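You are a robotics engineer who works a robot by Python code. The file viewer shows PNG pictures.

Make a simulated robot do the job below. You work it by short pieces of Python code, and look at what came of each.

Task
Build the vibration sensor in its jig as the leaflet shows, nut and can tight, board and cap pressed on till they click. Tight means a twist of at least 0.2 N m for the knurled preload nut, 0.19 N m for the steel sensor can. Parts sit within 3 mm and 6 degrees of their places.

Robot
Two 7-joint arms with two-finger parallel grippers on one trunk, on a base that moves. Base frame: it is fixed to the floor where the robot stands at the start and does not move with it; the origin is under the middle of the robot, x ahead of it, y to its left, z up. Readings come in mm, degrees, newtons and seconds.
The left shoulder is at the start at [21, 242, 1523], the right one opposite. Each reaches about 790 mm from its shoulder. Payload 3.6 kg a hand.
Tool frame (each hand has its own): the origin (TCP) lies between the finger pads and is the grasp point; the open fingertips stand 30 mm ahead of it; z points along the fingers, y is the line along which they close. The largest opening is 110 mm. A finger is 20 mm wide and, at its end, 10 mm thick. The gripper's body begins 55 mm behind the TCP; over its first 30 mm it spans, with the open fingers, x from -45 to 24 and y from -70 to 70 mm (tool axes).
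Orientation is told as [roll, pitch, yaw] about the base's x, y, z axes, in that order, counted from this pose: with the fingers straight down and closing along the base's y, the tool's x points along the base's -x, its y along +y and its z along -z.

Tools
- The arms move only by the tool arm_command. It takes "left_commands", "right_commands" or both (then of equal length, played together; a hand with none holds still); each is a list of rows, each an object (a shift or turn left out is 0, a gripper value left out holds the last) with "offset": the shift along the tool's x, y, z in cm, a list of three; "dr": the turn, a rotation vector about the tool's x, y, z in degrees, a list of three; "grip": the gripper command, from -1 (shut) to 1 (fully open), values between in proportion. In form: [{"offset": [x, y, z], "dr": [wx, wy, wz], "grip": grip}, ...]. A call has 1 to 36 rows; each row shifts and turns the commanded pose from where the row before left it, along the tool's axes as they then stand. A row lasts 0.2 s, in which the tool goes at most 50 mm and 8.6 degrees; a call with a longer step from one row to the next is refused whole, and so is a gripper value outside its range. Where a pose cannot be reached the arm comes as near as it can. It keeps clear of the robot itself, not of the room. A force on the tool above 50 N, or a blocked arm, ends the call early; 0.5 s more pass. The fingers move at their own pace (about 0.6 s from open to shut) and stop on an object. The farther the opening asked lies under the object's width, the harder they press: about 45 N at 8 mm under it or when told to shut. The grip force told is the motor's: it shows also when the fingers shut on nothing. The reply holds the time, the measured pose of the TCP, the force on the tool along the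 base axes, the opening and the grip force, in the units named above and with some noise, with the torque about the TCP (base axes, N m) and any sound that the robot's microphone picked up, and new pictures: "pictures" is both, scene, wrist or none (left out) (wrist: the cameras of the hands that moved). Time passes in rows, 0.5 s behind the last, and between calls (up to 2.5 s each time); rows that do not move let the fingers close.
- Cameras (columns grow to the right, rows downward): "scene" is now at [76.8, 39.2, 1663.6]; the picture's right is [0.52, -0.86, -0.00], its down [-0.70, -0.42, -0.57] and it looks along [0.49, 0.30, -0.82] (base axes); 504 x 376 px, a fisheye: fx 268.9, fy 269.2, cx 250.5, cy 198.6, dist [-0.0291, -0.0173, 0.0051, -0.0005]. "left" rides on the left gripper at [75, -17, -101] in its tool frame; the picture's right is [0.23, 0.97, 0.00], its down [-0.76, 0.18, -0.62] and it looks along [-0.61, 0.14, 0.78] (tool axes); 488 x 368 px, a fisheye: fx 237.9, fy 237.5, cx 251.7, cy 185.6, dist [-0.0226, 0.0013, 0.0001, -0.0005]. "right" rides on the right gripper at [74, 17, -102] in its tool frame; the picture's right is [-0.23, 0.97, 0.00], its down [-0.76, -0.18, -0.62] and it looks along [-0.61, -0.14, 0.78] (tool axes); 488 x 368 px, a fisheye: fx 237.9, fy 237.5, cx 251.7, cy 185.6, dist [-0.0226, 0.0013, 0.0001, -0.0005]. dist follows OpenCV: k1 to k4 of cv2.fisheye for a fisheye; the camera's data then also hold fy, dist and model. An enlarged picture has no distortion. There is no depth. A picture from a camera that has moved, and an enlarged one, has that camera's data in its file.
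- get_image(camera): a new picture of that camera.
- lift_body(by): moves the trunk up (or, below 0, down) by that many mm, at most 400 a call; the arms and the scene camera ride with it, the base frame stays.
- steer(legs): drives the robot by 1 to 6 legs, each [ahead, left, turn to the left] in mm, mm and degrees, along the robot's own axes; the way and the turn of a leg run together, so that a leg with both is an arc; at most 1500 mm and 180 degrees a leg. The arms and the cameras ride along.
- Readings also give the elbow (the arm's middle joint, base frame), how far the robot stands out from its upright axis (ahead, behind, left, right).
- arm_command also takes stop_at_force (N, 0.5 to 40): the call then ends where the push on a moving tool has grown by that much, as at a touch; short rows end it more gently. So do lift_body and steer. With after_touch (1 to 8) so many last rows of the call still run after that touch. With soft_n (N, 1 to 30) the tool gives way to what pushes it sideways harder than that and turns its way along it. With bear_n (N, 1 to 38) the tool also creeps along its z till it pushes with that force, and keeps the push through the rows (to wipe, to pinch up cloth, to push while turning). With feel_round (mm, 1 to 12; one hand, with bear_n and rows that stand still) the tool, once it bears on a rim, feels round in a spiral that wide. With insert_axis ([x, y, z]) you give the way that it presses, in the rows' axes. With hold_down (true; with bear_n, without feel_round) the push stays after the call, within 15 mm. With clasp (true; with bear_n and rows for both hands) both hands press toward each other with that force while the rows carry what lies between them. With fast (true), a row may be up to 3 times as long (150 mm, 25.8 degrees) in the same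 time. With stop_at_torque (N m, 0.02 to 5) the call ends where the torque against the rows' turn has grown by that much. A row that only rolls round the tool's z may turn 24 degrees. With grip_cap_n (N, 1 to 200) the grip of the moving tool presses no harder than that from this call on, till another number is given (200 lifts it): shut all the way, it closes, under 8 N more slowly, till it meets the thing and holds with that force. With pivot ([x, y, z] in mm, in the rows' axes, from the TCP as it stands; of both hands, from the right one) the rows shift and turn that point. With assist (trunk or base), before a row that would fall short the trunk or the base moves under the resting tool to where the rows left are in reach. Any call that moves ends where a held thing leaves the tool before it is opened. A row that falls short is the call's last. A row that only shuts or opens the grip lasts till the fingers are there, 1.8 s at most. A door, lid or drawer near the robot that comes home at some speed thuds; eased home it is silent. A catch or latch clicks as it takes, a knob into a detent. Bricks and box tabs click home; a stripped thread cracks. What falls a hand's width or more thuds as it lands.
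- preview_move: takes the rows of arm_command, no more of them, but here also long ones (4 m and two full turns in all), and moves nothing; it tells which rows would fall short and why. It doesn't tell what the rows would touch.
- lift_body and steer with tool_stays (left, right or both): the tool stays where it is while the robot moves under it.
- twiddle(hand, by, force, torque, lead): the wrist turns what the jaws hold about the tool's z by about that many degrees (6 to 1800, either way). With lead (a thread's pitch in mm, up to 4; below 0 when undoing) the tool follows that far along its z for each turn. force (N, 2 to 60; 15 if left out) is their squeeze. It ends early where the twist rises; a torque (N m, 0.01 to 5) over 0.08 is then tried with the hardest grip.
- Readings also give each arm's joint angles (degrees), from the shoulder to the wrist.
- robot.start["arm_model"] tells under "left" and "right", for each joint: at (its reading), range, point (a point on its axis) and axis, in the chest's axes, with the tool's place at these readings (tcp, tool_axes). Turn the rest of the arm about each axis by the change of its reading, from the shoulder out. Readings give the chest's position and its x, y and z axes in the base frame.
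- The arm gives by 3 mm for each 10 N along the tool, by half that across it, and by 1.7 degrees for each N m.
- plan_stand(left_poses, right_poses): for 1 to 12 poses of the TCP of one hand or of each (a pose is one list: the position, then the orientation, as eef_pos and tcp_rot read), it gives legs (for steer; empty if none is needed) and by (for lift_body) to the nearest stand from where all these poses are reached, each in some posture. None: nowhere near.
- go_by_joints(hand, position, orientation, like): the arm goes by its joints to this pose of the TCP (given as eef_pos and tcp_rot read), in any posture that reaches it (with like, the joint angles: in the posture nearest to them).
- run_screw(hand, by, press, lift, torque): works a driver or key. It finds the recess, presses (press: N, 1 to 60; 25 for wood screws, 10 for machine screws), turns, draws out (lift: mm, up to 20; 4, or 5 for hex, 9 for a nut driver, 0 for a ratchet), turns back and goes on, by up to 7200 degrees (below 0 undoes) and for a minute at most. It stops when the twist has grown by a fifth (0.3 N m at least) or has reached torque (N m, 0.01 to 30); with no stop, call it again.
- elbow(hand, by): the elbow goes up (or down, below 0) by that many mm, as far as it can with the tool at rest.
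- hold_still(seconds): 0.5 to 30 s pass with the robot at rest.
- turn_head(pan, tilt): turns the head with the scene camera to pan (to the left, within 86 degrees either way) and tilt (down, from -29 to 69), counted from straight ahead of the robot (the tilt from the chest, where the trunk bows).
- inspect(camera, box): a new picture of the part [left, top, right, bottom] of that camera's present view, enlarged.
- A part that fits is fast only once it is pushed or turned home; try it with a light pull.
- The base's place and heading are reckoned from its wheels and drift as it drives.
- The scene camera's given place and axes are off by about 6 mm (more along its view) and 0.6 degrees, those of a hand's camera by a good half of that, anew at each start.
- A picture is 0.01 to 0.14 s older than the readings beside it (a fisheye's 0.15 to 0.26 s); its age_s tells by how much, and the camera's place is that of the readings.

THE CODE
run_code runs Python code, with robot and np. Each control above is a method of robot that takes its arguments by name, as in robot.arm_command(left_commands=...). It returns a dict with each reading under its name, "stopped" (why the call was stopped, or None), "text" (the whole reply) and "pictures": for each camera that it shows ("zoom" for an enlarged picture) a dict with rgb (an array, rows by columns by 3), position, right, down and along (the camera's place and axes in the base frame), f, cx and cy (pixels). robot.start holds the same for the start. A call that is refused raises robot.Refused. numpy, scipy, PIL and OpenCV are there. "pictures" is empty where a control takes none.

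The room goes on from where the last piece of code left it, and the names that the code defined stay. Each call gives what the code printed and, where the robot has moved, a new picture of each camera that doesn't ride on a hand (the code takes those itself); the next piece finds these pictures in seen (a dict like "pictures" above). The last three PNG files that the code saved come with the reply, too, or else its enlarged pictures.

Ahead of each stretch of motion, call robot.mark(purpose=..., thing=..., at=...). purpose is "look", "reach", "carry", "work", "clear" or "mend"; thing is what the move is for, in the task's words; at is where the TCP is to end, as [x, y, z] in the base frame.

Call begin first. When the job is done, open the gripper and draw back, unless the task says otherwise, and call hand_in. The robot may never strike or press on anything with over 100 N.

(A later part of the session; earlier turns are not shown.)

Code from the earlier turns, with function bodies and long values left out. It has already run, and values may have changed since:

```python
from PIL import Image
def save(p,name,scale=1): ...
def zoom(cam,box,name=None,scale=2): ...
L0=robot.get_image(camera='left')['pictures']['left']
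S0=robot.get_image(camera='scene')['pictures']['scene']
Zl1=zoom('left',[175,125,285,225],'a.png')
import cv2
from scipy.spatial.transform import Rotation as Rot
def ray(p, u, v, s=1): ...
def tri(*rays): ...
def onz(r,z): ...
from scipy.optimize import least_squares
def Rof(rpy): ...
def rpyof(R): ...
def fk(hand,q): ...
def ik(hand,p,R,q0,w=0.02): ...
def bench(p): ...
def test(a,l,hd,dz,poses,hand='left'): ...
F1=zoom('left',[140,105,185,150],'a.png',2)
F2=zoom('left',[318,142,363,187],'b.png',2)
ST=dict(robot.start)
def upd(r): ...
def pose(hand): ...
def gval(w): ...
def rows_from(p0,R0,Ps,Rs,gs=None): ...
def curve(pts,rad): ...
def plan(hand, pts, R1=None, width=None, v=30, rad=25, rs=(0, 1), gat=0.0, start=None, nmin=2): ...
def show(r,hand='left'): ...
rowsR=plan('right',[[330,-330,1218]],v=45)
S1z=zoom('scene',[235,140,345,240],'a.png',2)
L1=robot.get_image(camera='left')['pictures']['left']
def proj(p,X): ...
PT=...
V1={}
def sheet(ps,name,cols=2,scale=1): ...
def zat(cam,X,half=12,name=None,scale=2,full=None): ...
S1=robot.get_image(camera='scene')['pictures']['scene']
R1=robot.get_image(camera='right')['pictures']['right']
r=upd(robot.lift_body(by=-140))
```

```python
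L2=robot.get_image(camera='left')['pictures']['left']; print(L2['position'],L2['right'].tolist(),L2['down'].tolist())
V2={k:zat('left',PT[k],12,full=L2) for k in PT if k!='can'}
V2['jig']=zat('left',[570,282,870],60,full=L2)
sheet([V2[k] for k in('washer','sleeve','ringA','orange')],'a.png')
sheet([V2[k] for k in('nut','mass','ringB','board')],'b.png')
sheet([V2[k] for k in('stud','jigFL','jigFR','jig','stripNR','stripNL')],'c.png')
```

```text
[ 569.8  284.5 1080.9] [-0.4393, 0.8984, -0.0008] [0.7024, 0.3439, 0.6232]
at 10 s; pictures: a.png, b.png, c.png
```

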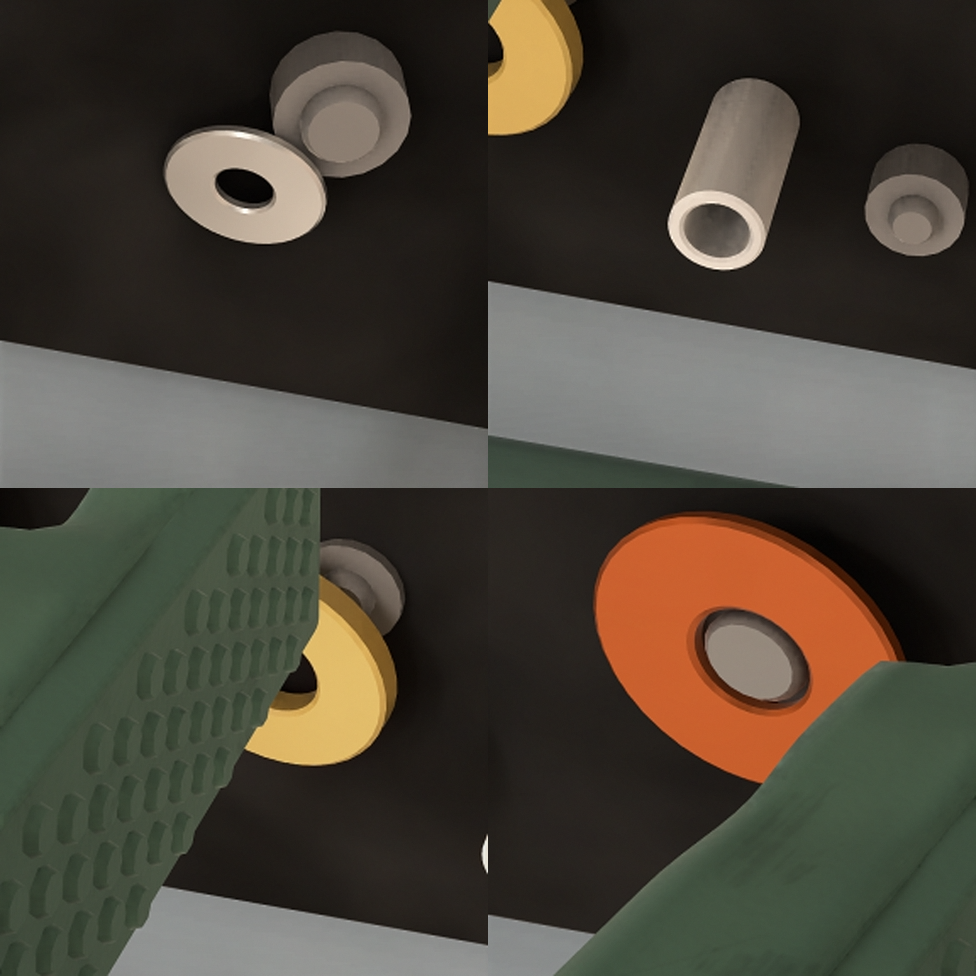

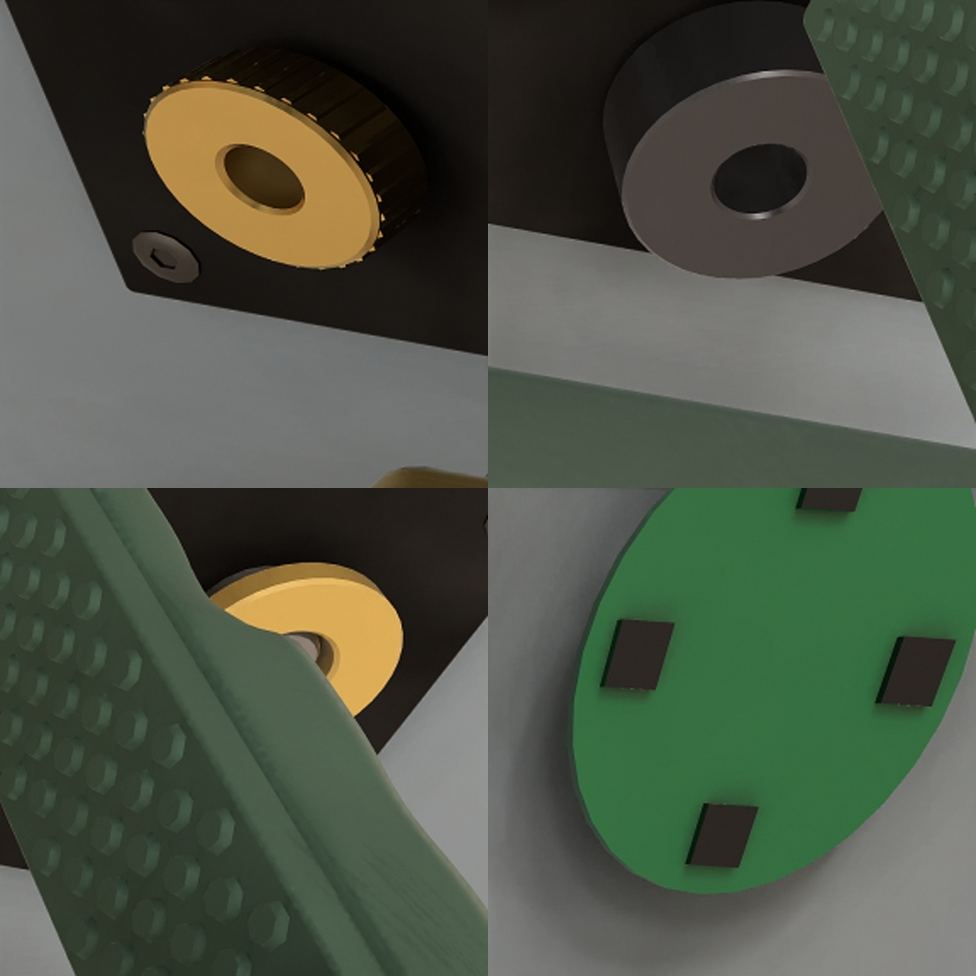

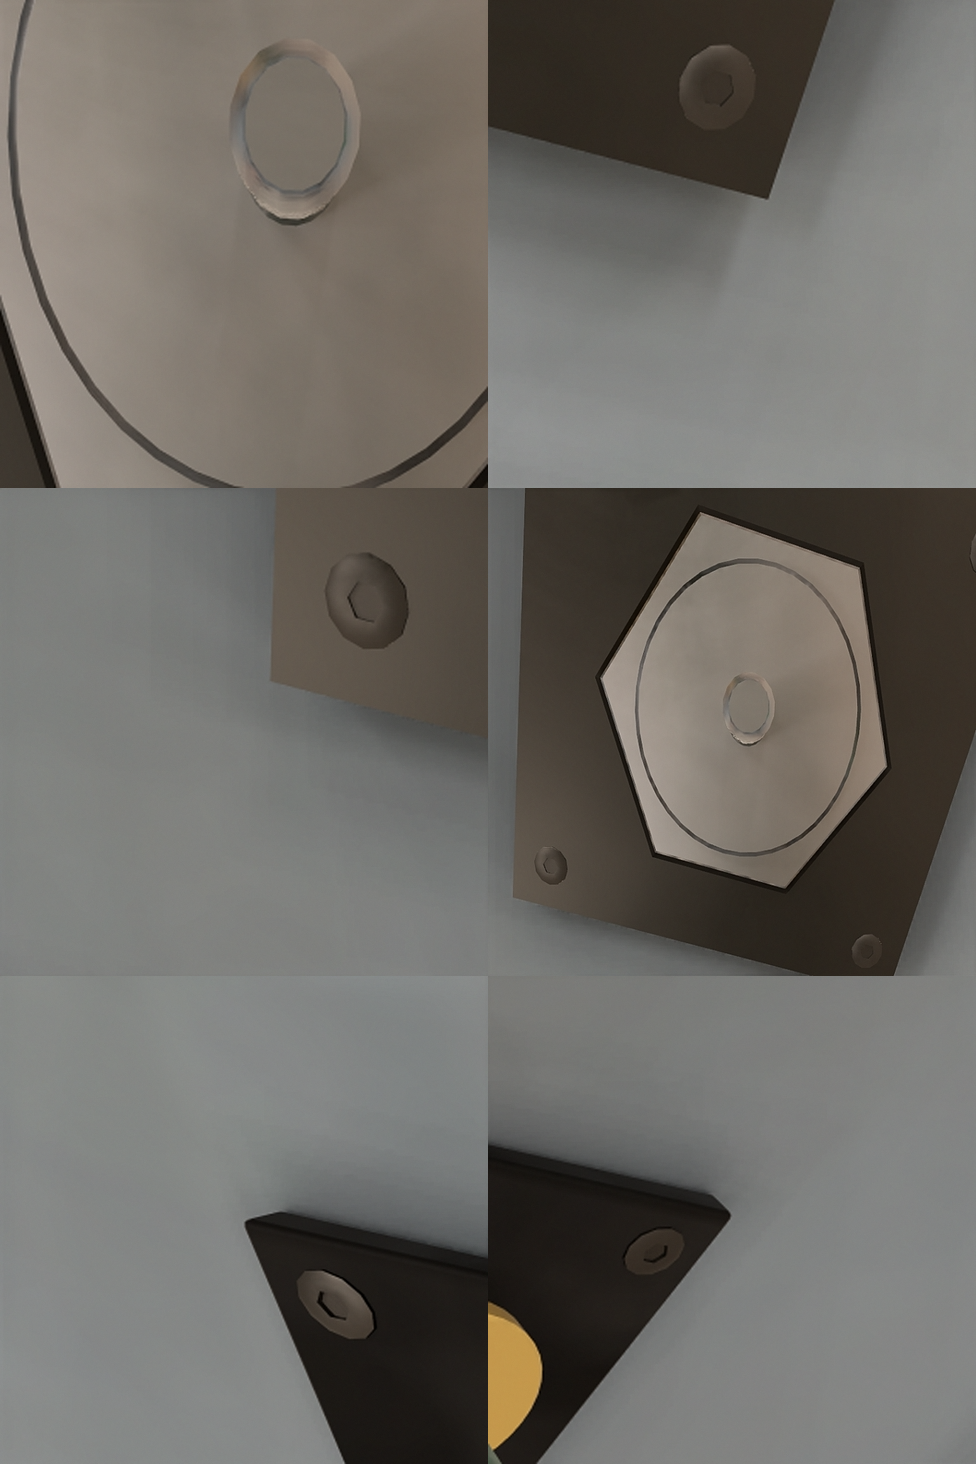

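```python
def camR(p):
    M=np.stack([p['right'],p['down'],p['along']],1); U,_,Vt=np.linalg.svd(M); return U@Vt
# reported mount, from readings
log=[(L0,[389.0,316.1,1119.2],[0,0,0]),(L1,[639.3,318.7,1121.0],[.1,0,12.8]),(L2,[639.9,318.3,981.1],[.1,0,12.8])]
def mount(log):
    Rs=Rot.from_matrix([Rof(o).T@camR(p) for p,x,o in log]); Rm=Rs.mean().as_matrix()
    ts=np.array([(camR(p)@Rm.T).T@(p['position']-np.array(x)) for p,x,o in log])
    return Rm,ts
Rm,ts=mount(log); print(Rm,ts,ts.mean(0))
MT={'left':(Rm,np.array([75.,-17.2,-100.8]))}
def toolpose(p,hand='left'):
    Rm,tm=MT[hand]; R=camR(p)@Rm.T; return p['position']-R@tm,R
CAL={'left':np.zeros(7)}
def cor(p,cal=None,hand='left'):
    # corrected camera; cal: rotation (deg) and shift (mm) in tool axes, focal scale (%)
    cal=CAL[hand] if cal is None else cal
    x,R=toolpose(p,hand); Rm,tm=MT[hand]
    Rc=R@Rot.from_rotvec(cal[:3],degrees=True).as_matrix()@Rm
    q=dict(p); q['position']=x+R@(tm+cal[3:6]); q['right'],q['down'],q['along']=Rc.T; q['f']=p['f']*(1+cal[6]/100)
    if 'fy' in p: q['fy']=p['fy']*(1+cal[6]/100)
    return q
OBS=[]
def ob(p,**kw):
    for k,uv in kw.items(): OBS.append((p,k,np.array(uv,float)))
ob(V1['washer'],wpeg=(319,153)); ob(V1['sleeve'],sleeve=(252,226),speg=(379,247)); ob(V1['orange'],opeg=(273.5,199))
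ob(V1['nut'],nut=(276,203),scrFR=(177,280)); ob(V1['mass'],mass=(266.5,199.5)); ob(V1['board'],chipR=(191,215),chipL=(361,224),chipF=(254,326.5))
ob(V1['stud'],stud=(286.5,199),hex1=(68,146),hex2=(143,409),hex3=(344,466)); ob(V1['jigFL'],jigFL=(276,225)); ob(V1['jigFR'],jigFR=(276,222))
ob(V1['stripNR'],scrNR=(303,316)); ob(V1['stripNL'],scrNL=(201,280))
ob(V2['washer'],wpeg=(343,132)); ob(V2['sleeve'],sleeve=(229,230),speg=(422,228)); ob(V2['orange'],opeg=(263,173))
ob(V2['nut'],nut=(260,177),scrFR=(164,257)); ob(V2['mass'],mass=(271.5,181.5)); ob(V2['board'],chipR=(152,166),chipL=(429,183),chipF=(236,347))
ob(V2['stud'],stud=(295,124)); ob(V2['jig'],hex1=(113,190),hex2=(168,364),hex3=(296,399)); ob(V2['jigFL'],jigFL=(280.5,199)); ob(V2['jigFR'],jigFR=(270,193))
ob(V2['stripNR'],scrNR=(333,329)); ob(V2['stripNL'],scrNL=(168,276))
h=lambda u,v:np.array([(u+.5)/2-.5,(v+.5)/2-.5])
FOBS=[(F1,1,-1,109.8,h(686,312)),(F1,-1,-1,109.8,h(681,762)),(F2,1,1,109.8,h(403,272)),(F2,-1,1,109.8,h(208,636))]
def BA(verbose=True,fs=0.3):
    names=sorted({k for _,k,_ in OBS}); X0=[]
    for n in names:
        X0.append(PX[n] if n in PX else tri(*[ray(cor(p),*uv) for p,k,uv in OBS if k==n])[0])
    def res(x):
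        cal=x[:7]; hw=x[7]; X=dict(zip(names,x[8:].reshape(-1,3))); out=[]; cc={}
        for p,k,uv in OBS:
            if id(p) not in cc: cc[id(p)]=cor(p,cal)
            out+=list((proj(cc[id(p)],X[k])[0]-uv)/1.2)
        for p,sx,sy,w,uv in FOBS:
            t,R=toolpose(p); out+=list((proj(cor(p,cal),t+R@np.array([sx*hw,sy*w/2,30]))[0]-uv)/1.5)
        out+=list(cal[:3]/0.5)+list(cal[3:6]/4)+[cal[6]/fs,(hw-10)/1]
        for g in (('scrFR','scrNR','scrNL'),('jigFL','jigFR'),('hex1','hex2','hex3')):
            for a in g[1:]: out.append((X[a][2]-X[g[0]][2])/0.2)
        out.append((X['stud'][2]-935)/10)
        return np.array(out)
    s=least_squares(res,np.r_[CAL['left'],10,np.ravel(X0)],loss='soft_l1',f_scale=2)
    sd=np.sqrt(np.diag(np.linalg.inv(s.jac.T@s.jac)))
    CAL['left']=s.x[:7]; PX.update(dict(zip(names,s.x[8:].reshape(-1,3))))
    print('cal',s.x[:8],'sd',sd[:8],'rms',np.sqrt(np.mean(s.fun**2)))
    if verbose:
        for i,n in enumerate(names): print(n,PX[n],sd[8+3*i:11+3*i],[np.round(s.fun[2*j:2*j+2]*1.2,1).tolist() for j,o in enumerate(OBS) if o[1]==n])
        print('fingers',s.fun[2*len(OBS):2*len(OBS)+2*len(FOBS)]*1.5)
PX={'stud':np.array([570,285,935.])}
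BA()
```

```text
[[ 0.23 -0.76 -0.61]
 [ 0.97  0.18  0.14]
 [ 0.   -0.62  0.78]] [[  74.92  -18.06 -101.86]
 [  74.88  -16.   -100.59]
 [  75.88  -17.24  -99.81]] [  75.23  -17.1  -100.75]
cal [ 0.8   0.18  0.32 -4.67  1.39 -4.08 -0.27  9.62] sd [0.04 0.09 0.08 0.15 0.16 0.52 0.32 0.07] rms 0.662869179762125
chipF [543.24 377.84 864.76] [0.25 0.59 1.48] [[0.1, -0.9], [-0.1, 0.6]]
chipL [525.77 384.83 864.66] [0.3  0.56 1.28] [[0.0, -0.5], [-0.0, 0.3]]
chipR [536.25 360.29 865.36] [0.3  0.53 1.61] [[-0.0, -1.3], [0.0, 0.7]]
hex1 [574.06 249.44 873.74] [0.22 0.48 3.27] [[-0.1, 0.0], [0.2, -0.0]]
hex2 [598.13 271.66 873.74] [0.36 0.27 3.27] [[0.0, 0.2], [-0.0, -0.4]]
hex3 [590.99 303.4  873.74] [0.29 0.26 3.27] [[-0.5, -0.2], [0.7, 0.3]]
jigFL [601.3  340.61 871.29] [0.25 0.38 1.55] [[-0.1, -0.8], [0.1, 0.5]]
jigFR [623.36 241.93 871.3 ] [0.39 0.32 1.55] [[-0.4, 0.7], [0.3, -0.5]]
mass [695.28 431.77 878.86] [0.56 0.67 1.01] [[0.4, -0.2], [-0.3, 0.1]]
nut [759.73 142.79 875.61] [0.75 0.62 0.8 ] [[0.4, 0.7], [-0.3, -0.4]]
opeg [722.99 196.86 873.09] [0.87 0.56 1.26] [[1.5, 1.9], [-0.9, -1.1]]
scrFR [791.69 120.44 862.09] [0.74 0.63 0.6 ] [[-0.1, 0.9], [0.0, -0.7]]
scrNL [628.54 501.55 861.98] [0.37 0.76 0.63] [[-1.8, -3.3], [1.1, 2.5]]
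scrNR [718.55 104.   862.18] [0.53 0.55 0.61] [[-1.2, 1.7], [0.8, -1.4]]
sleeve [720.85 290.44 889.69] [0.72 0.19 1.03] [[-0.4, -0.1], [0.3, 0.1]]
speg [721.12 315.2  872.76] [0.76 0.23 1.19] [[-0.1, -0.0], [0.1, 0.0]]
stud [567.06 282.23 934.41] [0.27 0.21 5.23] [[-0.7, -0.0], [0.3, 0.0]]
wpeg [684.32 368.93 872.26] [0.6  0.46 1.24] [[0.3, -0.1], [-0.2, 0.0]]
fingers [-0.65  0.3   0.79 -0.73 -0.48 -0.65  0.45  1.27]
at 10 s; pictures: none, as the robot has not moved
```

```python
S2=robot.get_image(camera='scene')['pictures']['scene']; R2=robot.get_image(camera='right')['pictures']['right']
for p in (S0,S1z,S1,S2,seen['scene'] if 'scene' in seen else S2,R1,R2): print(p['position'],p['right'].tolist(),p['down'].tolist())
for p in (L0,L1,L2): t,R=toolpose(p); print(t,rpyof(R))
from scipy.ndimage import map_coordinates, gaussian_filter
def ortho(p,c,half=25,res=0.1,n=None):
    # view from above onto the plane through c: picture up = base x, picture left = base y
    g=np.arange(-half,half,res)+res/2; U,V=np.meshgrid(g,g)
    ex,ey=np.array([1.,0,0]),np.array([0,1.,0])
    if n is not None:
        Rr=Rot.align_vectors([n],[[0,0,1]])[0]; ex,ey=Rr.apply(ex),Rr.apply(ey)
    X=np.array(c)[None]-V.reshape(-1,1)*ex-U.reshape(-1,1)*ey; uv=proj(p,X)
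    im=np.stack([map_coordinates(p['rgb'][...,k].astype(float),[uv[:,1],uv[:,0]],order=1) for k in range(3)],1)
    return {'rgb':im.reshape(len(g),len(g),3)}
sheet([ortho(cor(V1['jig']),[567.06,282.23,880],32,0.125),ortho(cor(V2['jig']),[567.06,282.23,880],32,0.125),ortho(cor(V1['stud']),[567.06,282.23,935],8,0.03125),ortho(cor(V2['stud']),[567.06,282.23,935],8,0.03125)],'a.png')
print(cor(L1)['position'],cor(L2)['position'])
```

```text
[  76.8   39.2 1663.6] [0.5184, -0.8551, -0.0001] [-0.7012, -0.425, -0.5724]
[  76.6   38.9 1663.6] [0.5184, -0.8551, -0.0002] [-0.7011, -0.4249, -0.5726]
[ 396.5  -19.7 1663.5] [0.6957, -0.7183, 0.0001] [-0.5889, -0.5704, -0.5726]
[ 407.9  -17.2 1522.9] [0.6957, -0.7184, 0.0] [-0.5889, -0.5703, -0.5726]
[ 407.9  -17.2 1522.9] [0.6957, -0.7184, 0.0] [-0.5889, -0.5703, -0.5726]
[ 650.  -323.1 1318.5] [0.0051, 1.0, -0.0002] [0.7828, -0.0039, 0.6223]
[ 651.4 -323.4 1179.1] [0.0047, 1.0, 0.0009] [0.7833, -0.0042, 0.6217]
[ 389.08  315.23 1120.26] [ 0.08 -0.03 -0.08]
[ 639.15  319.9  1120.79] [ 0.07  0.03 12.8 ]
[639.05 318.07 980.11] [ 0.05  0.01 12.88]
[ 574.15  288.78 1225.68] [ 574.05  286.89 1084.98]
at 10 s; pictures: a.png
```

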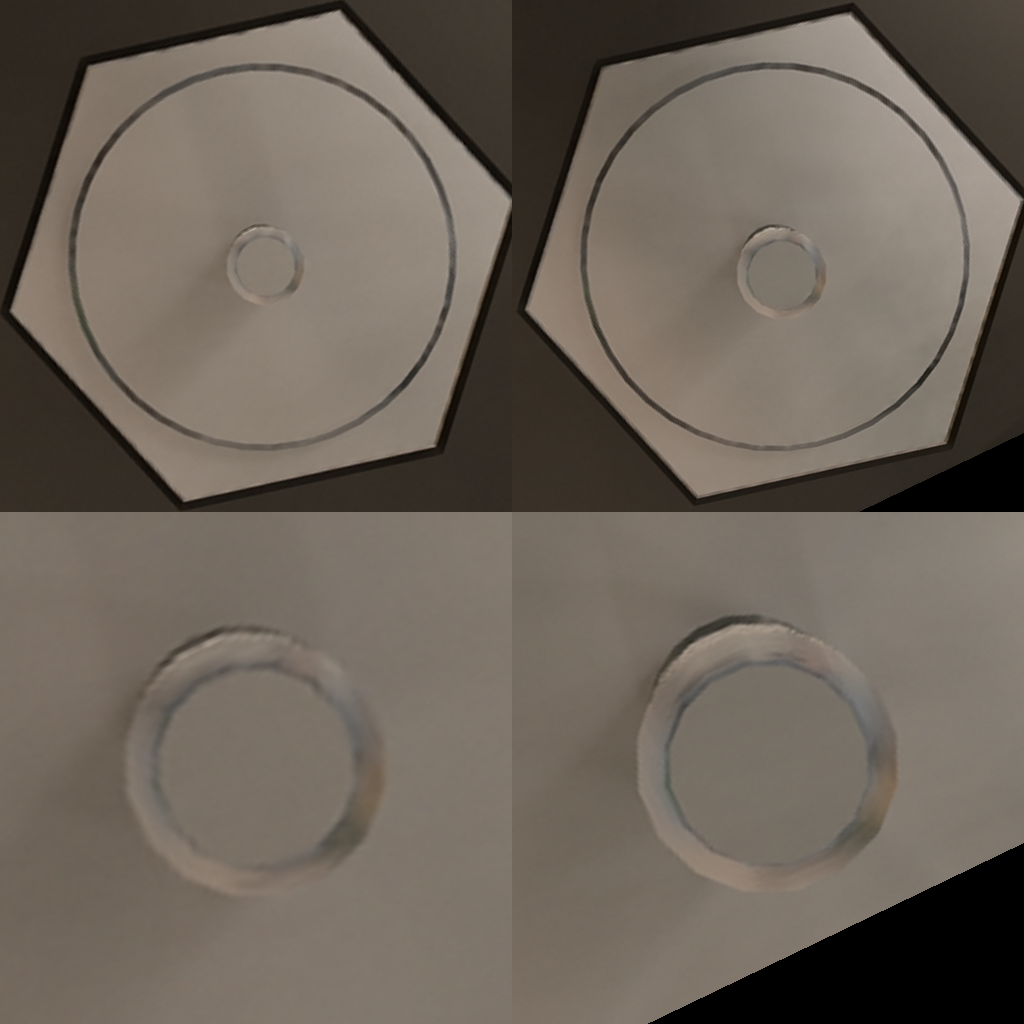

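```python
def edges(p,c,r,n=(0,0,1),w=0.6,N=72,arc=None,sign=0,chan=None):
    # edge points (pixels) near a 3D circle; search +-w mm radially
    Rr=Rot.align_vectors([np.array(n,float)],[[0,0,1]])[0]; ex,ey=Rr.apply([1,0,0]),Rr.apply([0,1,0])
    th=np.linspace(0,2*np.pi,N,endpoint=False) if arc is None else np.concatenate([np.radians(np.arange(a,b+.1,360/N)) for a,b in np.reshape(arc,(-1,2))])
    im=gaussian_filter(p['rgb'].astype(float),(0.7,0.7,0)); H,W=im.shape[:2]; rr=np.linspace(r-w,r+w,61); out=[]
    for t in th:
        X=np.array(c)+rr[:,None]*(np.cos(t)*ex+np.sin(t)*ey); uv=proj(p,X)
        if uv.min()<1 or uv[:,0].max()>W-2 or uv[:,1].max()>H-2: continue
        v=np.stack([map_coordinates(im[...,k],[uv[:,1],uv[:,0]],order=3,prefilter=False) for k in range(3)],1)
        d=np.gradient(v,axis=0)
        g=np.linalg.norm(d,axis=1) if sign==0 else sign*d@(np.ones(3) if chan is None else np.array(chan))
        i=np.argmax(g)
        if 0<i<60: out.append(uv[i])
    return np.array(out)
def backp(p,uv,c,n=(0,0,1)):
    uv=np.atleast_2d(uv); n=np.array(n,float)
    d=((uv[:,0]-p['cx'])/p['f'])[:,None]*p['right']+((uv[:,1]-p['cy'])/p['f'])[:,None]*p['down']+p['along']
    return p['position']+d*(((np.array(c)-p['position'])@n)/(d@n))[:,None]
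def fitc(p,c,r,fixr=False,it=2,**kw):
    c=np.array(c,float)
    for i in range(it):
        E=edges(p,c,r,**kw); X=backp(p,E,c)[:,:2]
        s=least_squares(lambda x:np.linalg.norm(X-x[:2],axis=1)-(r if fixr else x[2]),[c[0],c[1],r],loss='cauchy',f_scale=0.06)
        c[:2]=s.x[:2]; r=r if fixr else s.x[2]
    return c,r,float(np.median(np.abs(s.fun))),len(E)
for p in (V1['stud'],V1['jig'],V2['jig']):
    c,rr,e,n=fitc(cor(p),[567,281.3,880],23.4,w=0.5,sign=-1); print(c,rr,e,n); ob(p,boss=proj(cor(p),c)[0])
ob(Zl1,stud=h(293,657),jigFL=h(581,621),jigFR=h(142,618),hex1=h(187,459),hex3=h(425,568),chipR=h(730,392),chipL=h(854,374),chipF=h(801,433.5),boss=h(331,487.5))
def vid(p): return tuple(np.round(p['position'],1))
DV={}
_cor0=cor
def cor(p,cal=None,hand='left',dv=None):
    q=_cor0(p,cal,hand); dv=DV.get(vid(p)) if dv is None else dv
    if dv is not None:
        Rd=Rot.from_rotvec(dv[3:],degrees=True).as_matrix(); q['position']=q['position']+dv[:3]
        for k in('right','down','along'): q[k]=Rd@q[k]
    return q
def tool_of(p,hand='left'):
    # tool pose that goes with the corrected camera
    q=cor(p,hand=hand); cal=CAL[hand]; Rm,tm=MT[hand]
    R=camR(q)@(Rot.from_rotvec(cal[:3],degrees=True).as_matrix()@Rm).T
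    return q['position']-R@(tm+cal[3:6]),R
LEVEL=[('scrFR','scrNR','scrNL'),('jigFL','jigFR'),('hex1','hex2','hex3'),('chipF','chipL','chipR')]
def BA(verbose=True,fs=0.3):
    names=sorted({k for _,k,_ in OBS}); X0=[]; vs=sorted({vid(p) for p,_,_ in OBS})
    for n in names:
        X0.append(PX[n] if n in PX else tri(*[ray(cor(p),*uv) for p,k,uv in OBS if k==n])[0])
    nP=3*len(names); rep={vid(p):p for p,_,_ in OBS}; ov=[vid(p) for p,_,_ in OBS]
    def res(x):
        cal=x[:7]; hw=x[7]; X=dict(zip(names,x[8:8+nP].reshape(-1,3))); D=dict(zip(vs,x[8+nP:].reshape(-1,6))); out=[]
        cc={v:cor(rep[v],cal,dv=D[v]) for v in vs}
        for (p,k,uv),v in zip(OBS,ov):
            q=cc[v]; d=X[k]-q['position']; f=p['f']*(1+cal[6]/100)/(d@q['along'])
            out+=[(p['cx']+f*(d@q['right'])-uv[0]),(p['cy']+f*(d@q['down'])-uv[1])]
        Rm,tm=MT['left']; Rc=Rot.from_rotvec(cal[:3],degrees=True).as_matrix()@Rm
        for p,sx,sy,w,uv in FOBS:
            c=Rc.T@(np.array([sx*hw,sy*w/2,30])-tm-cal[3:6]); f=p['f']*(1+cal[6]/100)/c[2]
            out+=[(p['cx']+f*c[0]-uv[0])/1.5,(p['cy']+f*c[1]-uv[1])/1.5]
        out+=list(cal[:3]/0.4)+list(cal[3:6]/3)+[cal[6]/fs,(hw-10)/1]
        for g in LEVEL:
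            for a in g[1:]: out.append((X[a][2]-X[g[0]][2])/0.1)
        out+=list((X['stud']-X['boss'])[:2]/0.05)
        for v in vs: out+=list(D[v]/([5,5,.7,.05,.05,.5] if v==vid(L0) else [.7,.7,.7,.05,.05,.05]))
        return np.array(out)
    s=least_squares(res,np.r_[CAL['left'],10,np.ravel(X0),np.ravel([DV.get(v,np.zeros(6)) for v in vs])],loss='soft_l1',f_scale=2)
    sd=np.sqrt(np.diag(np.linalg.inv(s.jac.T@s.jac)))
    CAL['left']=s.x[:7]; PX.update(dict(zip(names,s.x[8:8+nP].reshape(-1,3)))); DV.update(dict(zip(vs,s.x[8+nP:].reshape(-1,6))))
    print('cal',s.x[:8],'sd',sd[:8],'rms',np.sqrt(np.mean(s.fun**2)))
    for v in vs: print([float(a) for a in v],DV[v])
    if verbose:
        for i,n in enumerate(names): print(n,PX[n],sd[8+3*i:11+3*i],[np.round(s.fun[2*j:2*j+2],1).tolist() for j,o in enumerate(OBS) if o[1]==n])
        print('fingers',s.fun[2*len(OBS):2*len(OBS)+2*len(FOBS)]*1.5)
BA()
```

```text
[566.87 281.38 880.  ] 23.350630557031995 0.019762727980609185 63
[566.88 281.4  880.  ] 23.36969458077849 0.018582968074884576 72
[566.88 281.32 880.  ] 23.557826148220485 0.018527412380370478 72
cal [ 0.05 -0.15 -0.05 -3.83 -1.15 -3.62  0.06  9.63] sd [0.11 0.12 0.09 0.3  0.37 0.43 0.26 0.07] rms 0.4187840712488999
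[314.0, 298.0, 1221.0] [-6.98  2.4  -0.11  0.    0.01  0.1 ]
[569.8, 284.5, 1080.9] [ 0.21  0.98  0.22  0.01 -0.03 -0.03]
[569.9, 286.4, 1221.6] [-0.1  -1.07 -0.11 -0.01  0.02  0.03]
boss [567.92 282.77 884.36] [0.56 0.71 2.21] [[0.4, 0.3], [0.2, 0.1], [0.3, 0.0], [0.7, 0.2]]
chipF [543.81 378.77 866.35] [0.63 1.   2.16] [[0.1, -0.4], [-0.0, 0.2], [-0.0, 0.2]]
chipL [526.37 385.6  866.35] [0.68 1.04 2.16] [[-0.1, 0.3], [0.1, -0.1], [-0.1, -0.1]]
chipR [536.89 361.36 866.35] [0.64 0.92 2.16] [[0.2, -0.7], [-0.2, 0.4], [0.3, 0.1]]
hex1 [575.21 251.17 874.71] [0.6  0.78 2.24] [[0.2, -0.1], [-0.2, -0.0], [-0.1, 0.8]]
hex2 [599.01 273.36 874.71] [0.63 0.74 2.24] [[0.1, 0.1], [-0.2, -0.1]]
hex3 [591.76 304.86 874.72] [0.61 0.75 2.24] [[-0.4, -0.0], [0.7, 0.4], [-0.1, -1.2]]
jigFL [601.91 342.19 871.72] [0.63 0.85 2.19] [[0.0, -0.3], [-0.0, 0.2], [-0.0, -0.0]]
jigFR [624.26 244.05 871.72] [0.72 0.81 2.19] [[-0.1, 0.1], [0.1, -0.1], [-0.2, -0.0]]
mass [694.8  433.17 881.52] [1.13 1.38 2.12] [[-0.1, 0.0], [0.1, -0.0]]
nut [760.64 146.23 874.54] [1.57 1.37 2.13] [[-0.2, -0.2], [0.1, 0.2]]
opeg [723.84 199.74 872.56] [1.38 1.07 2.25] [[1.1, 1.3], [-0.7, -0.8]]
scrFR [791.91 124.96 861.71] [1.75 1.52 2.14] [[0.1, -0.5], [-0.1, 0.4]]
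scrNL [628.82 505.61 861.71] [0.78 1.84 2.14] [[0.3, 0.0], [-0.2, -0.1]]
scrNR [719.31 108.35 861.71] [1.25 1.55 2.14] [[-0.1, 0.3], [0.1, -0.2]]
sleeve [721.16 292.62 890.27] [1.31 0.77 2.08] [[-0.8, -0.3], [0.6, 0.2]]
speg [721.29 317.5  873.81] [1.34 0.81 2.24] [[-0.5, -0.1], [0.4, 0.1]]
stud [567.93 282.79 938.55] [0.55 0.7  1.84] [[-0.5, 0.2], [-0.1, -0.2], [-0.3, -0.2]]
wpeg [684.3  370.71 874.04] [1.08 1.02 2.25] [[-0.0, 0.0], [0.0, -0.0]]
fingers [-0.05  0.23  0.01 -0.19  0.17 -0.19 -0.16  0.24]
at 10 s; pictures: none, as the robot has not moved
```

```python
def draw(p,circles=(),pts=(),scale=2):
    im=cv2.resize(p['rgb'].astype(np.uint8),None,fx=scale,fy=scale,interpolation=cv2.INTER_CUBIC)
    for cc in circles:
        c,r=cc[:2]; n=cc[2] if len(cc)>2 and cc[2] is not None else (0,0,1); col=cc[3] if len(cc)>3 else (0,255,255)
        Rr=Rot.align_vectors([np.array(n,float)],[[0,0,1]])[0]; t=np.linspace(0,2*np.pi,60,endpoint=False)
        uv=(proj(p,np.array(c)+Rr.apply(np.stack([r*np.cos(t),r*np.sin(t),0*t],1)))+.5)*scale-.5
        for u,v in uv: cv2.circle(im,(int(round(u*16)),int(round(v*16))),14,col,-1,cv2.LINE_AA,4)
    for X in pts:
        u,v=(proj(p,X)[0]+.5)*scale-.5; cv2.drawMarker(im,(int(round(u)),int(round(v))),(255,0,255),cv2.MARKER_CROSS,12,1)
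    return {'rgb':im}
def fit3(views,c,r,n,fixz=False,fixr=False):
    # views: list of (picture, edge pixels)
    def f(x):
        nn=np.array([x[3],x[4],1]); nn/=np.linalg.norm(nn); cc=np.array([x[0],x[1],c[2] if fixz else x[2]])
        return np.concatenate([np.linalg.norm(backp(p,E,cc,nn)-cc,axis=1)-(r if fixr else x[5]) for p,E in views])
    s=least_squares(f,[*c,n[0]/n[2],n[1]/n[2],r],loss='cauchy',f_scale=0.1); x=s.x
    nn=np.array([x[3],x[4],1]); nn/=np.linalg.norm(nn)
    return x[:3],x[5],nn,float(np.median(abs(s.fun)))
def tilt(n): return round(float(np.degrees(np.arccos(n[2]))),1), round(float(np.degrees(np.arctan2(n[1],n[0]))),1)
for V in (V1,V2):
    print('sleeve out',fitc(cor(V['sleeve']),PX['sleeve'],6.5,w=.8),'in',fitc(cor(V['sleeve']),PX['sleeve'],4.3,w=.6))
    print('stud',fitc(cor(V['stud']),PX['stud']-[0,0,.8],4,w=.3), 'mass in',fitc(cor(V['mass']),PX['mass'],6.8,w=.8),'out',fitc(cor(V['mass']),PX['mass'],20,w=1.5))
    print('nut',fitc(cor(V['nut']),PX['nut'],13,w=1.5),'in',fitc(cor(V['nut']),PX['nut'],4.2,w=.8))
print('orange',fitc(cor(V1['orange']),PX['opeg'],17.5,w=1.5),fitc(cor(V1['orange']),PX['opeg'],6.7,w=.5))
cB=backp(cor(V1['ringB']),[272,198],[0,0,874.5])[0]
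print('ringB',fitc(cor(V1['ringB']),cB,16,w=1.5,arc=[-30,150]),fitc(cor(V1['ringB']),cB,6.7,w=.5))
print('board',fitc(cor(V1['board']),[531.6,373.5,865.3],18,w=1.5))
# washer
w1=np.array([[196,198],[205,172],[240,158],[280,169],[303,193],[309,218],[297,245],[265,256],[228,246],[204,223]],float)
w2=np.array([[165,172],[178,143],[215,130],[262,135],[305,163],[326,203],[311,234],[273,244],[222,233],[180,204]],float)
cW,rW,nW,e=fit3([(cor(V1['washer']),w1),(cor(V2['washer']),w2)],[702,363,867],11,[.3,-.1,1]); print('washer',cW,rW,tilt(nW),e)
for i in range(2):
    cW,rW,nW,e=fit3([(cor(V[ 'washer']),edges(cor(V['washer']),cW,rW,nW,w=.5)) for V in(V1,V2)],cW,rW,nW); print('washer',cW,rW,tilt(nW),e)
a1=np.array([[192,190],[205,148],[250,126],[305,140],[343,181],[353,225],[335,270],[290,288],[238,272],[202,232]],float)
cA,rA,nA,e=fit3([(cor(V1['ringA']),a1)],[720,252,871],16,[.3,-.1,1],fixr=True); print('ringA',cA,rA,tilt(nA),e)
sheet([draw(cor(V1['washer']),[(cW,rW,nW)],scale=1),draw(cor(V2['washer']),[(cW,rW,nW)],scale=1),draw(cor(V1['ringA']),[(cA,rA,nA)],scale=1),draw(cor(V2['ringA']),[(cA,rA,nA)],scale=1)],'a.png')
Zq=zat('scene',cA,14,'b.png')
```

```text
sleeve out (array([721.35, 292.44, 890.27]), np.float64(6.26045190755713), 0.026417024638816677, 71) in (array([721.33, 292.44, 890.27]), np.float64(4.272922659230907), 0.020163385006011225, 72)
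stud (array([568.  , 282.79, 937.75]), np.float64(4.01497324808642), 0.0321642144958878, 68) mass in (array([694.46, 432.97, 881.52]), np.float64(6.815169092868436), 0.06581407669241957, 72) out (array([694.59, 433.1 , 881.52]), np.float64(20.100844747809365), 0.005661676182084463, 72)
nut (array([760.75, 146.31, 874.54]), np.float64(13.057860259742444), 0.10718704199971452, 72) in (array([760.73, 146.34, 874.54]), np.float64(4.477428765401704), 0.04566975076319313, 72)
sleeve out (array([721.26, 292.49, 890.27]), np.float64(6.258931357388065), 0.0006916695162662023, 72) in (array([721.25, 292.5 , 890.27]), np.float64(4.270676036555379), 0.017700254134998872, 72)
stud (array([568.09, 282.83, 937.75]), np.float64(4.004624579448132), 0.03592988653065987, 71) mass in (array([694.35, 432.88, 881.52]), np.float64(6.697044157644147), 0.02668864139882121, 72) out (array([694.36, 432.91, 881.52]), np.float64(20.057277695983863), 0.04926498102588006, 70)
nut (array([760.54, 146.57, 874.54]), np.float64(13.06962837515817), 0.04060007942667454, 72) in (array([760.52, 146.57, 874.54]), np.float64(4.368084617914075), 0.02383599339855813, 72)
orange (array([723.87, 199.81, 872.56]), np.float64(18.01370273831471), 0.05197881997506215, 72) (array([723.83, 199.75, 872.56]), np.float64(6.758355710518695), 0.04501924853981665, 68)
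ringB (array([659.27, 483.82, 874.5 ]), np.float64(16.095177784008992), 0.004427959297732542, 37) (array([659.28, 483.81, 874.5 ]), np.float64(6.713258270154852), 0.024549877658509356, 72)
board (array([531.69, 373.38, 865.3 ]), np.float64(18.115667766484112), 0.0474637918693972, 72)
washer [702.62 365.68 867.16] 12.139883073221005 (23.9, -24.0) 0.038585723319189746
washer [702.47 365.36 867.51] 12.034113901925913 (22.1, -22.1) 0.043469297072581625
washer [702.47 365.34 867.51] 12.022823642702074 (22.0, -21.9) 0.048282972750461006
ringA [725.79 251.77 861.81] 16.0 (4.0, -48.5) 0.03594695433960737
at 10 s; pictures: a.png, b.png
```

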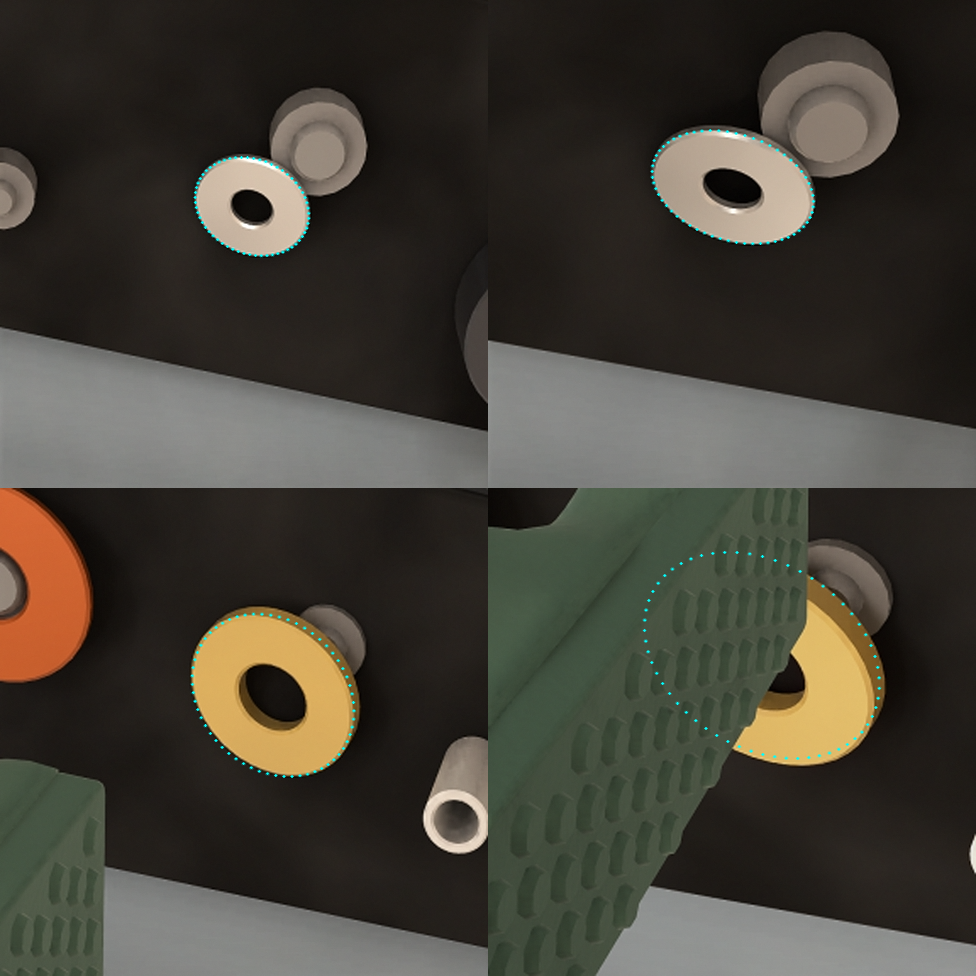

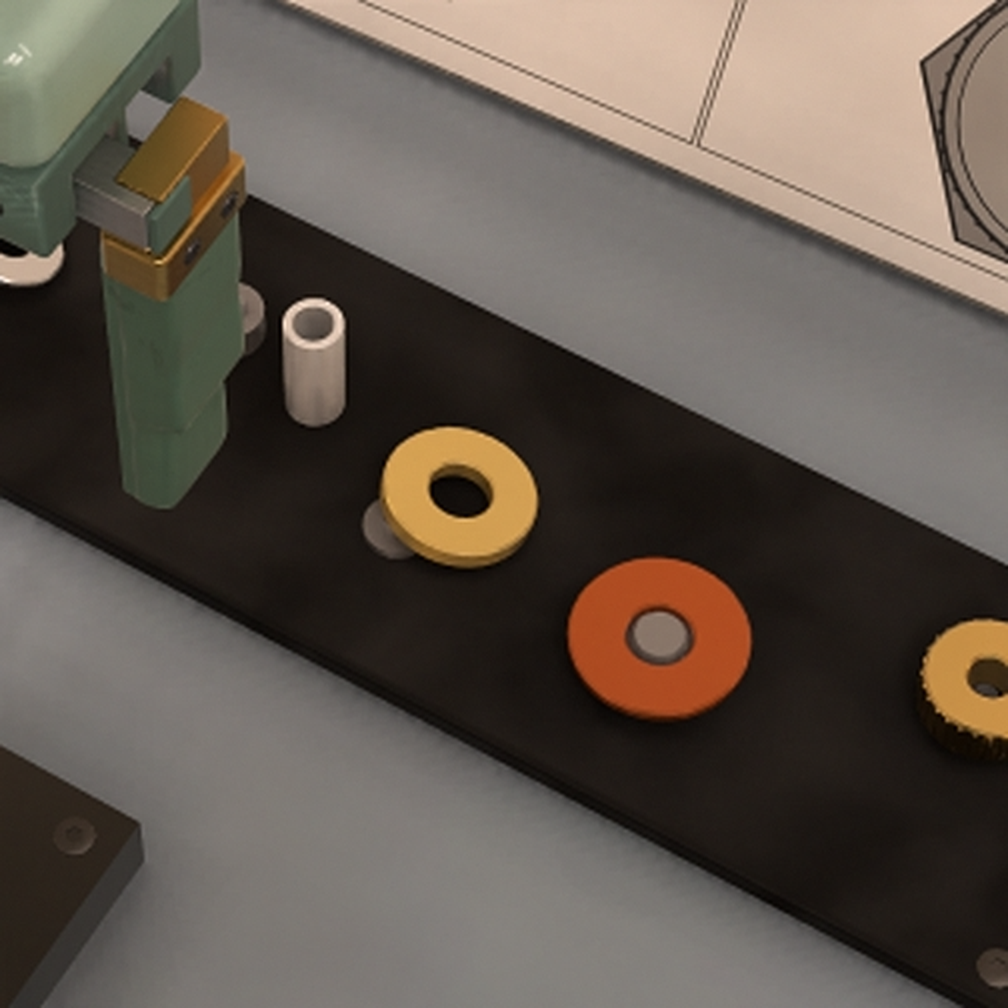

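```python
YAW=12.8
RD=Rof([0,0,YAW])
CUR={}
def pose(hand):
    return CUR[hand] if hand in CUR else (np.array(ST[hand+'_eef_pos'],float), Rof(ST[hand+'_tcp_rot']))
def after(r,hand='left'):
    upd(r); show(r,hand)
    p=robot.get_image(camera=hand)['pictures'][hand]; FULL[hand]=p
    t,R=toolpose(p,hand); CUR[hand]=((t+np.array(r[hand+'_eef_pos']))/2,R)
    print('   by camera place',t,rpyof(R))
    LOG.append((hand,p['position'],camR(p),r[hand+'_eef_pos'],r[hand+'_tcp_rot']))
    return r
FULL={}; LOG=[]
def go(pts,R1=None,width=None,hand='left',v=30,rad=25,rs=(0,1),gat=0,nmin=2,extra=(),**kw):
    rows=plan(hand,pts,R1,width,v,rad,rs,gat,nmin=nmin)+list(extra)
    pv=robot.preview_move(**{hand+'_commands':rows})['text']
    if 'every row is in reach' not in pv: print('NOT MOVED:',pv); raise RuntimeError('reach')
    return after(robot.arm_command(**{hand+'_commands':rows},**kw),hand)
CUR['left']=tool_of(L2)
cS=np.array([721.3,292.47,890.27])
robot.mark(purpose='reach',thing='sleeve',at=[721,292,908])
r=go([cS+[0,0,62],cS+[0,0,37]],RD,width=26)
L3=FULL['left']; save(L3,'a.png',2)
PT['ringA']=[720,252,871]
V3={k:zat('left',X,12,full=cor(L3)) for k,X in dict(sleeve=cS,speg=PX['speg'],wpeg=PX['wpeg'],opeg=PX['opeg']).items()}
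V3['ringA']=zat('left',PT['ringA'],32,full=cor(L3)); V3['washer']=zat('left',cW,24,full=cor(L3))
sheet([V3[k] for k in V3],'b.png',cols=3)
```

```text
t 11.9 stopped: None | pos [721.9, 292.7, 926.7] rot [0.2, 0.1, 12.8] F [-0.5, -0.1, 0.3] M [0.0, -0.02, 0.0] w 25.2 ff 0.1
   q [23.8, 1.7, 3.3, 76.3, 42.5, -122.1, 38.6] elbow [ 480.  109. 1105.] chest [341.2, -73.0, 1382.3]
    ["left joints allow a turn about the tool's z of: [230.0, -90.0]"]
   by camera place [722.1  291.62 927.19] [ 0.18  0.05 12.91]
at 12 s; pictures: scene, a.png, b.png
```

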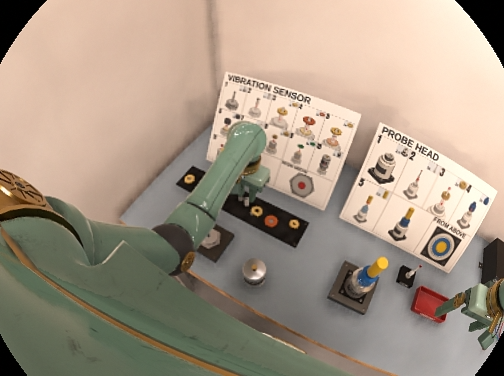

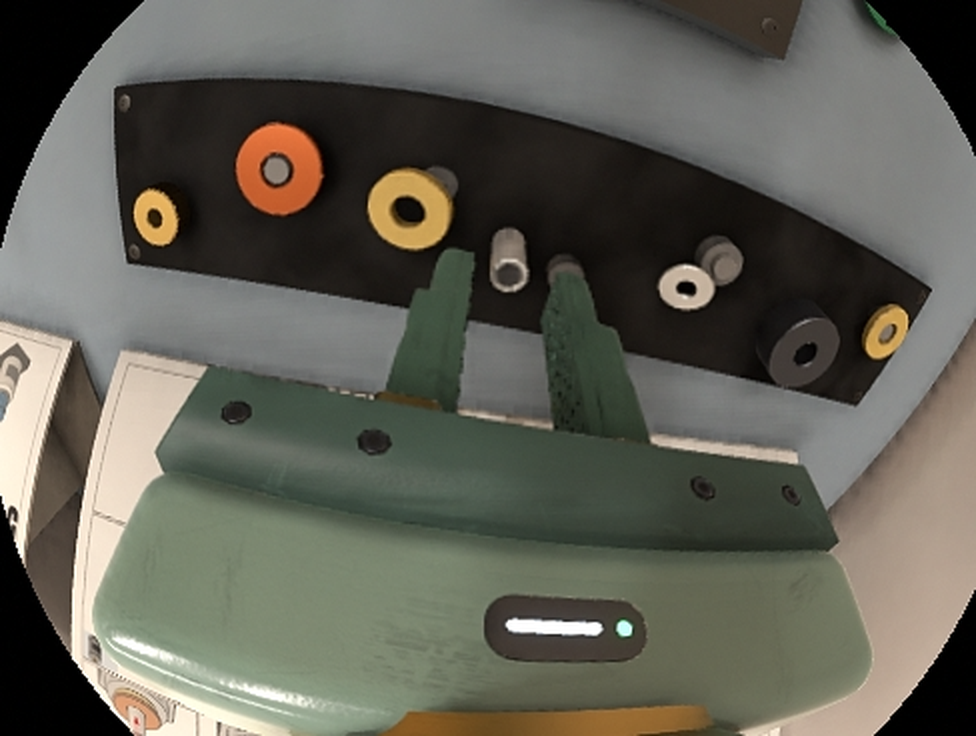

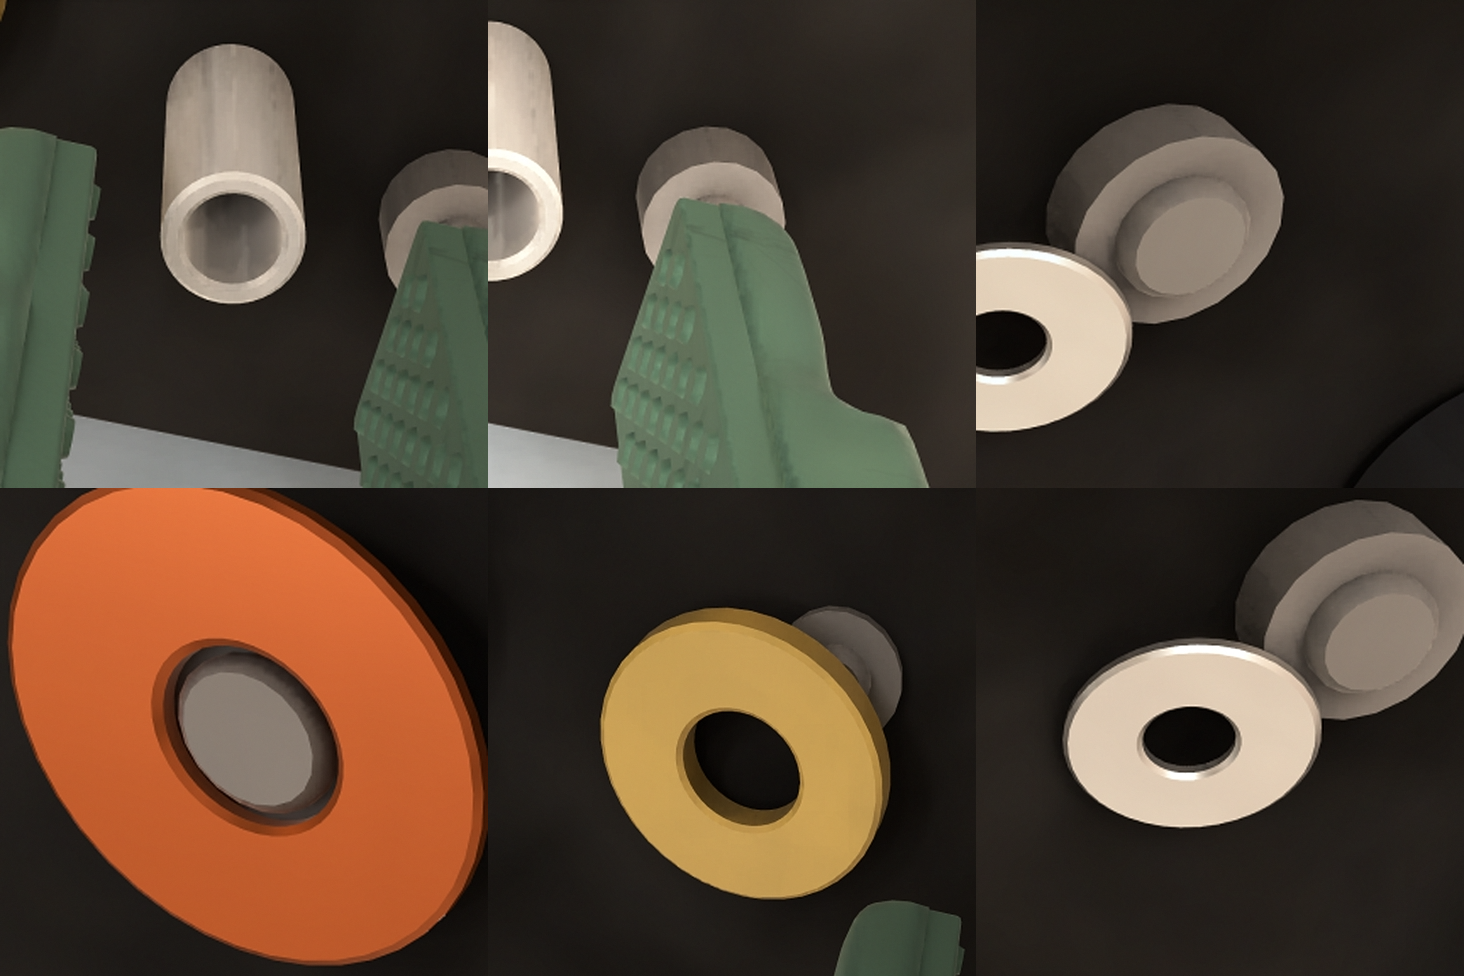

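```python
for k in('scrNR','scrFR','scrNL','jigFL'): V3[k]=zat('left',PX[k],8,full=cor(L3))
V3['nut']=zat('left',PX['nut'],20,full=cor(L3)); V3['mass']=zat('left',PX['mass'],28,full=cor(L3)); V3['ringB']=zat('left',[659.3,483.8,874.5],20,full=cor(L3))
sheet([draw(cor(V3[k]),pts=[PX[k]],scale=1) for k in('scrNR','scrFR','scrNL','jigFL','nut','mass')],'a.png',cols=3)
for V in(V1,V2,V3):
    print(fitc(cor(V['sleeve']),cS,4.27,w=.6), fitc(cor(V.get('opeg',V.get('orange'))),PX['opeg'],4.6,w=.5,sign=-1),fitc(cor(V.get('wpeg',V.get('washer'))),PX['wpeg'],5.1,w=.5,sign=-1))
```

```text
(array([721.33, 292.44, 890.27]), np.float64(4.2718425828972695), 0.019799105583498733, 72) (array([724.28, 199.51, 872.56]), np.float64(5.007550893402977), 0.045126286143099215, 70) (array([684.6 , 370.94, 874.04]), np.float64(4.89925407896671), 0.02078900310906473, 70)
(array([721.25, 292.5 , 890.27]), np.float64(4.270814298536174), 0.019708433493698774, 72) (array([724.13, 199.66, 872.56]), np.float64(4.9296314791392675), 0.022552605271402903, 70) (array([684.28, 370.72, 874.04]), np.float64(4.884748198850601), 0.02339300891166829, 69)
(array([721.16, 291.35, 890.27]), np.float64(4.237425242519182), 0.024399188172349984, 48) (array([724.08, 199.26, 872.56]), np.float64(4.944386005193105), 0.040350725524479714, 69) (array([684.23, 370.82, 874.04]), np.float64(5.128918273959092), 0.14031145013692647, 60)
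at 12 s; pictures: a.png
```

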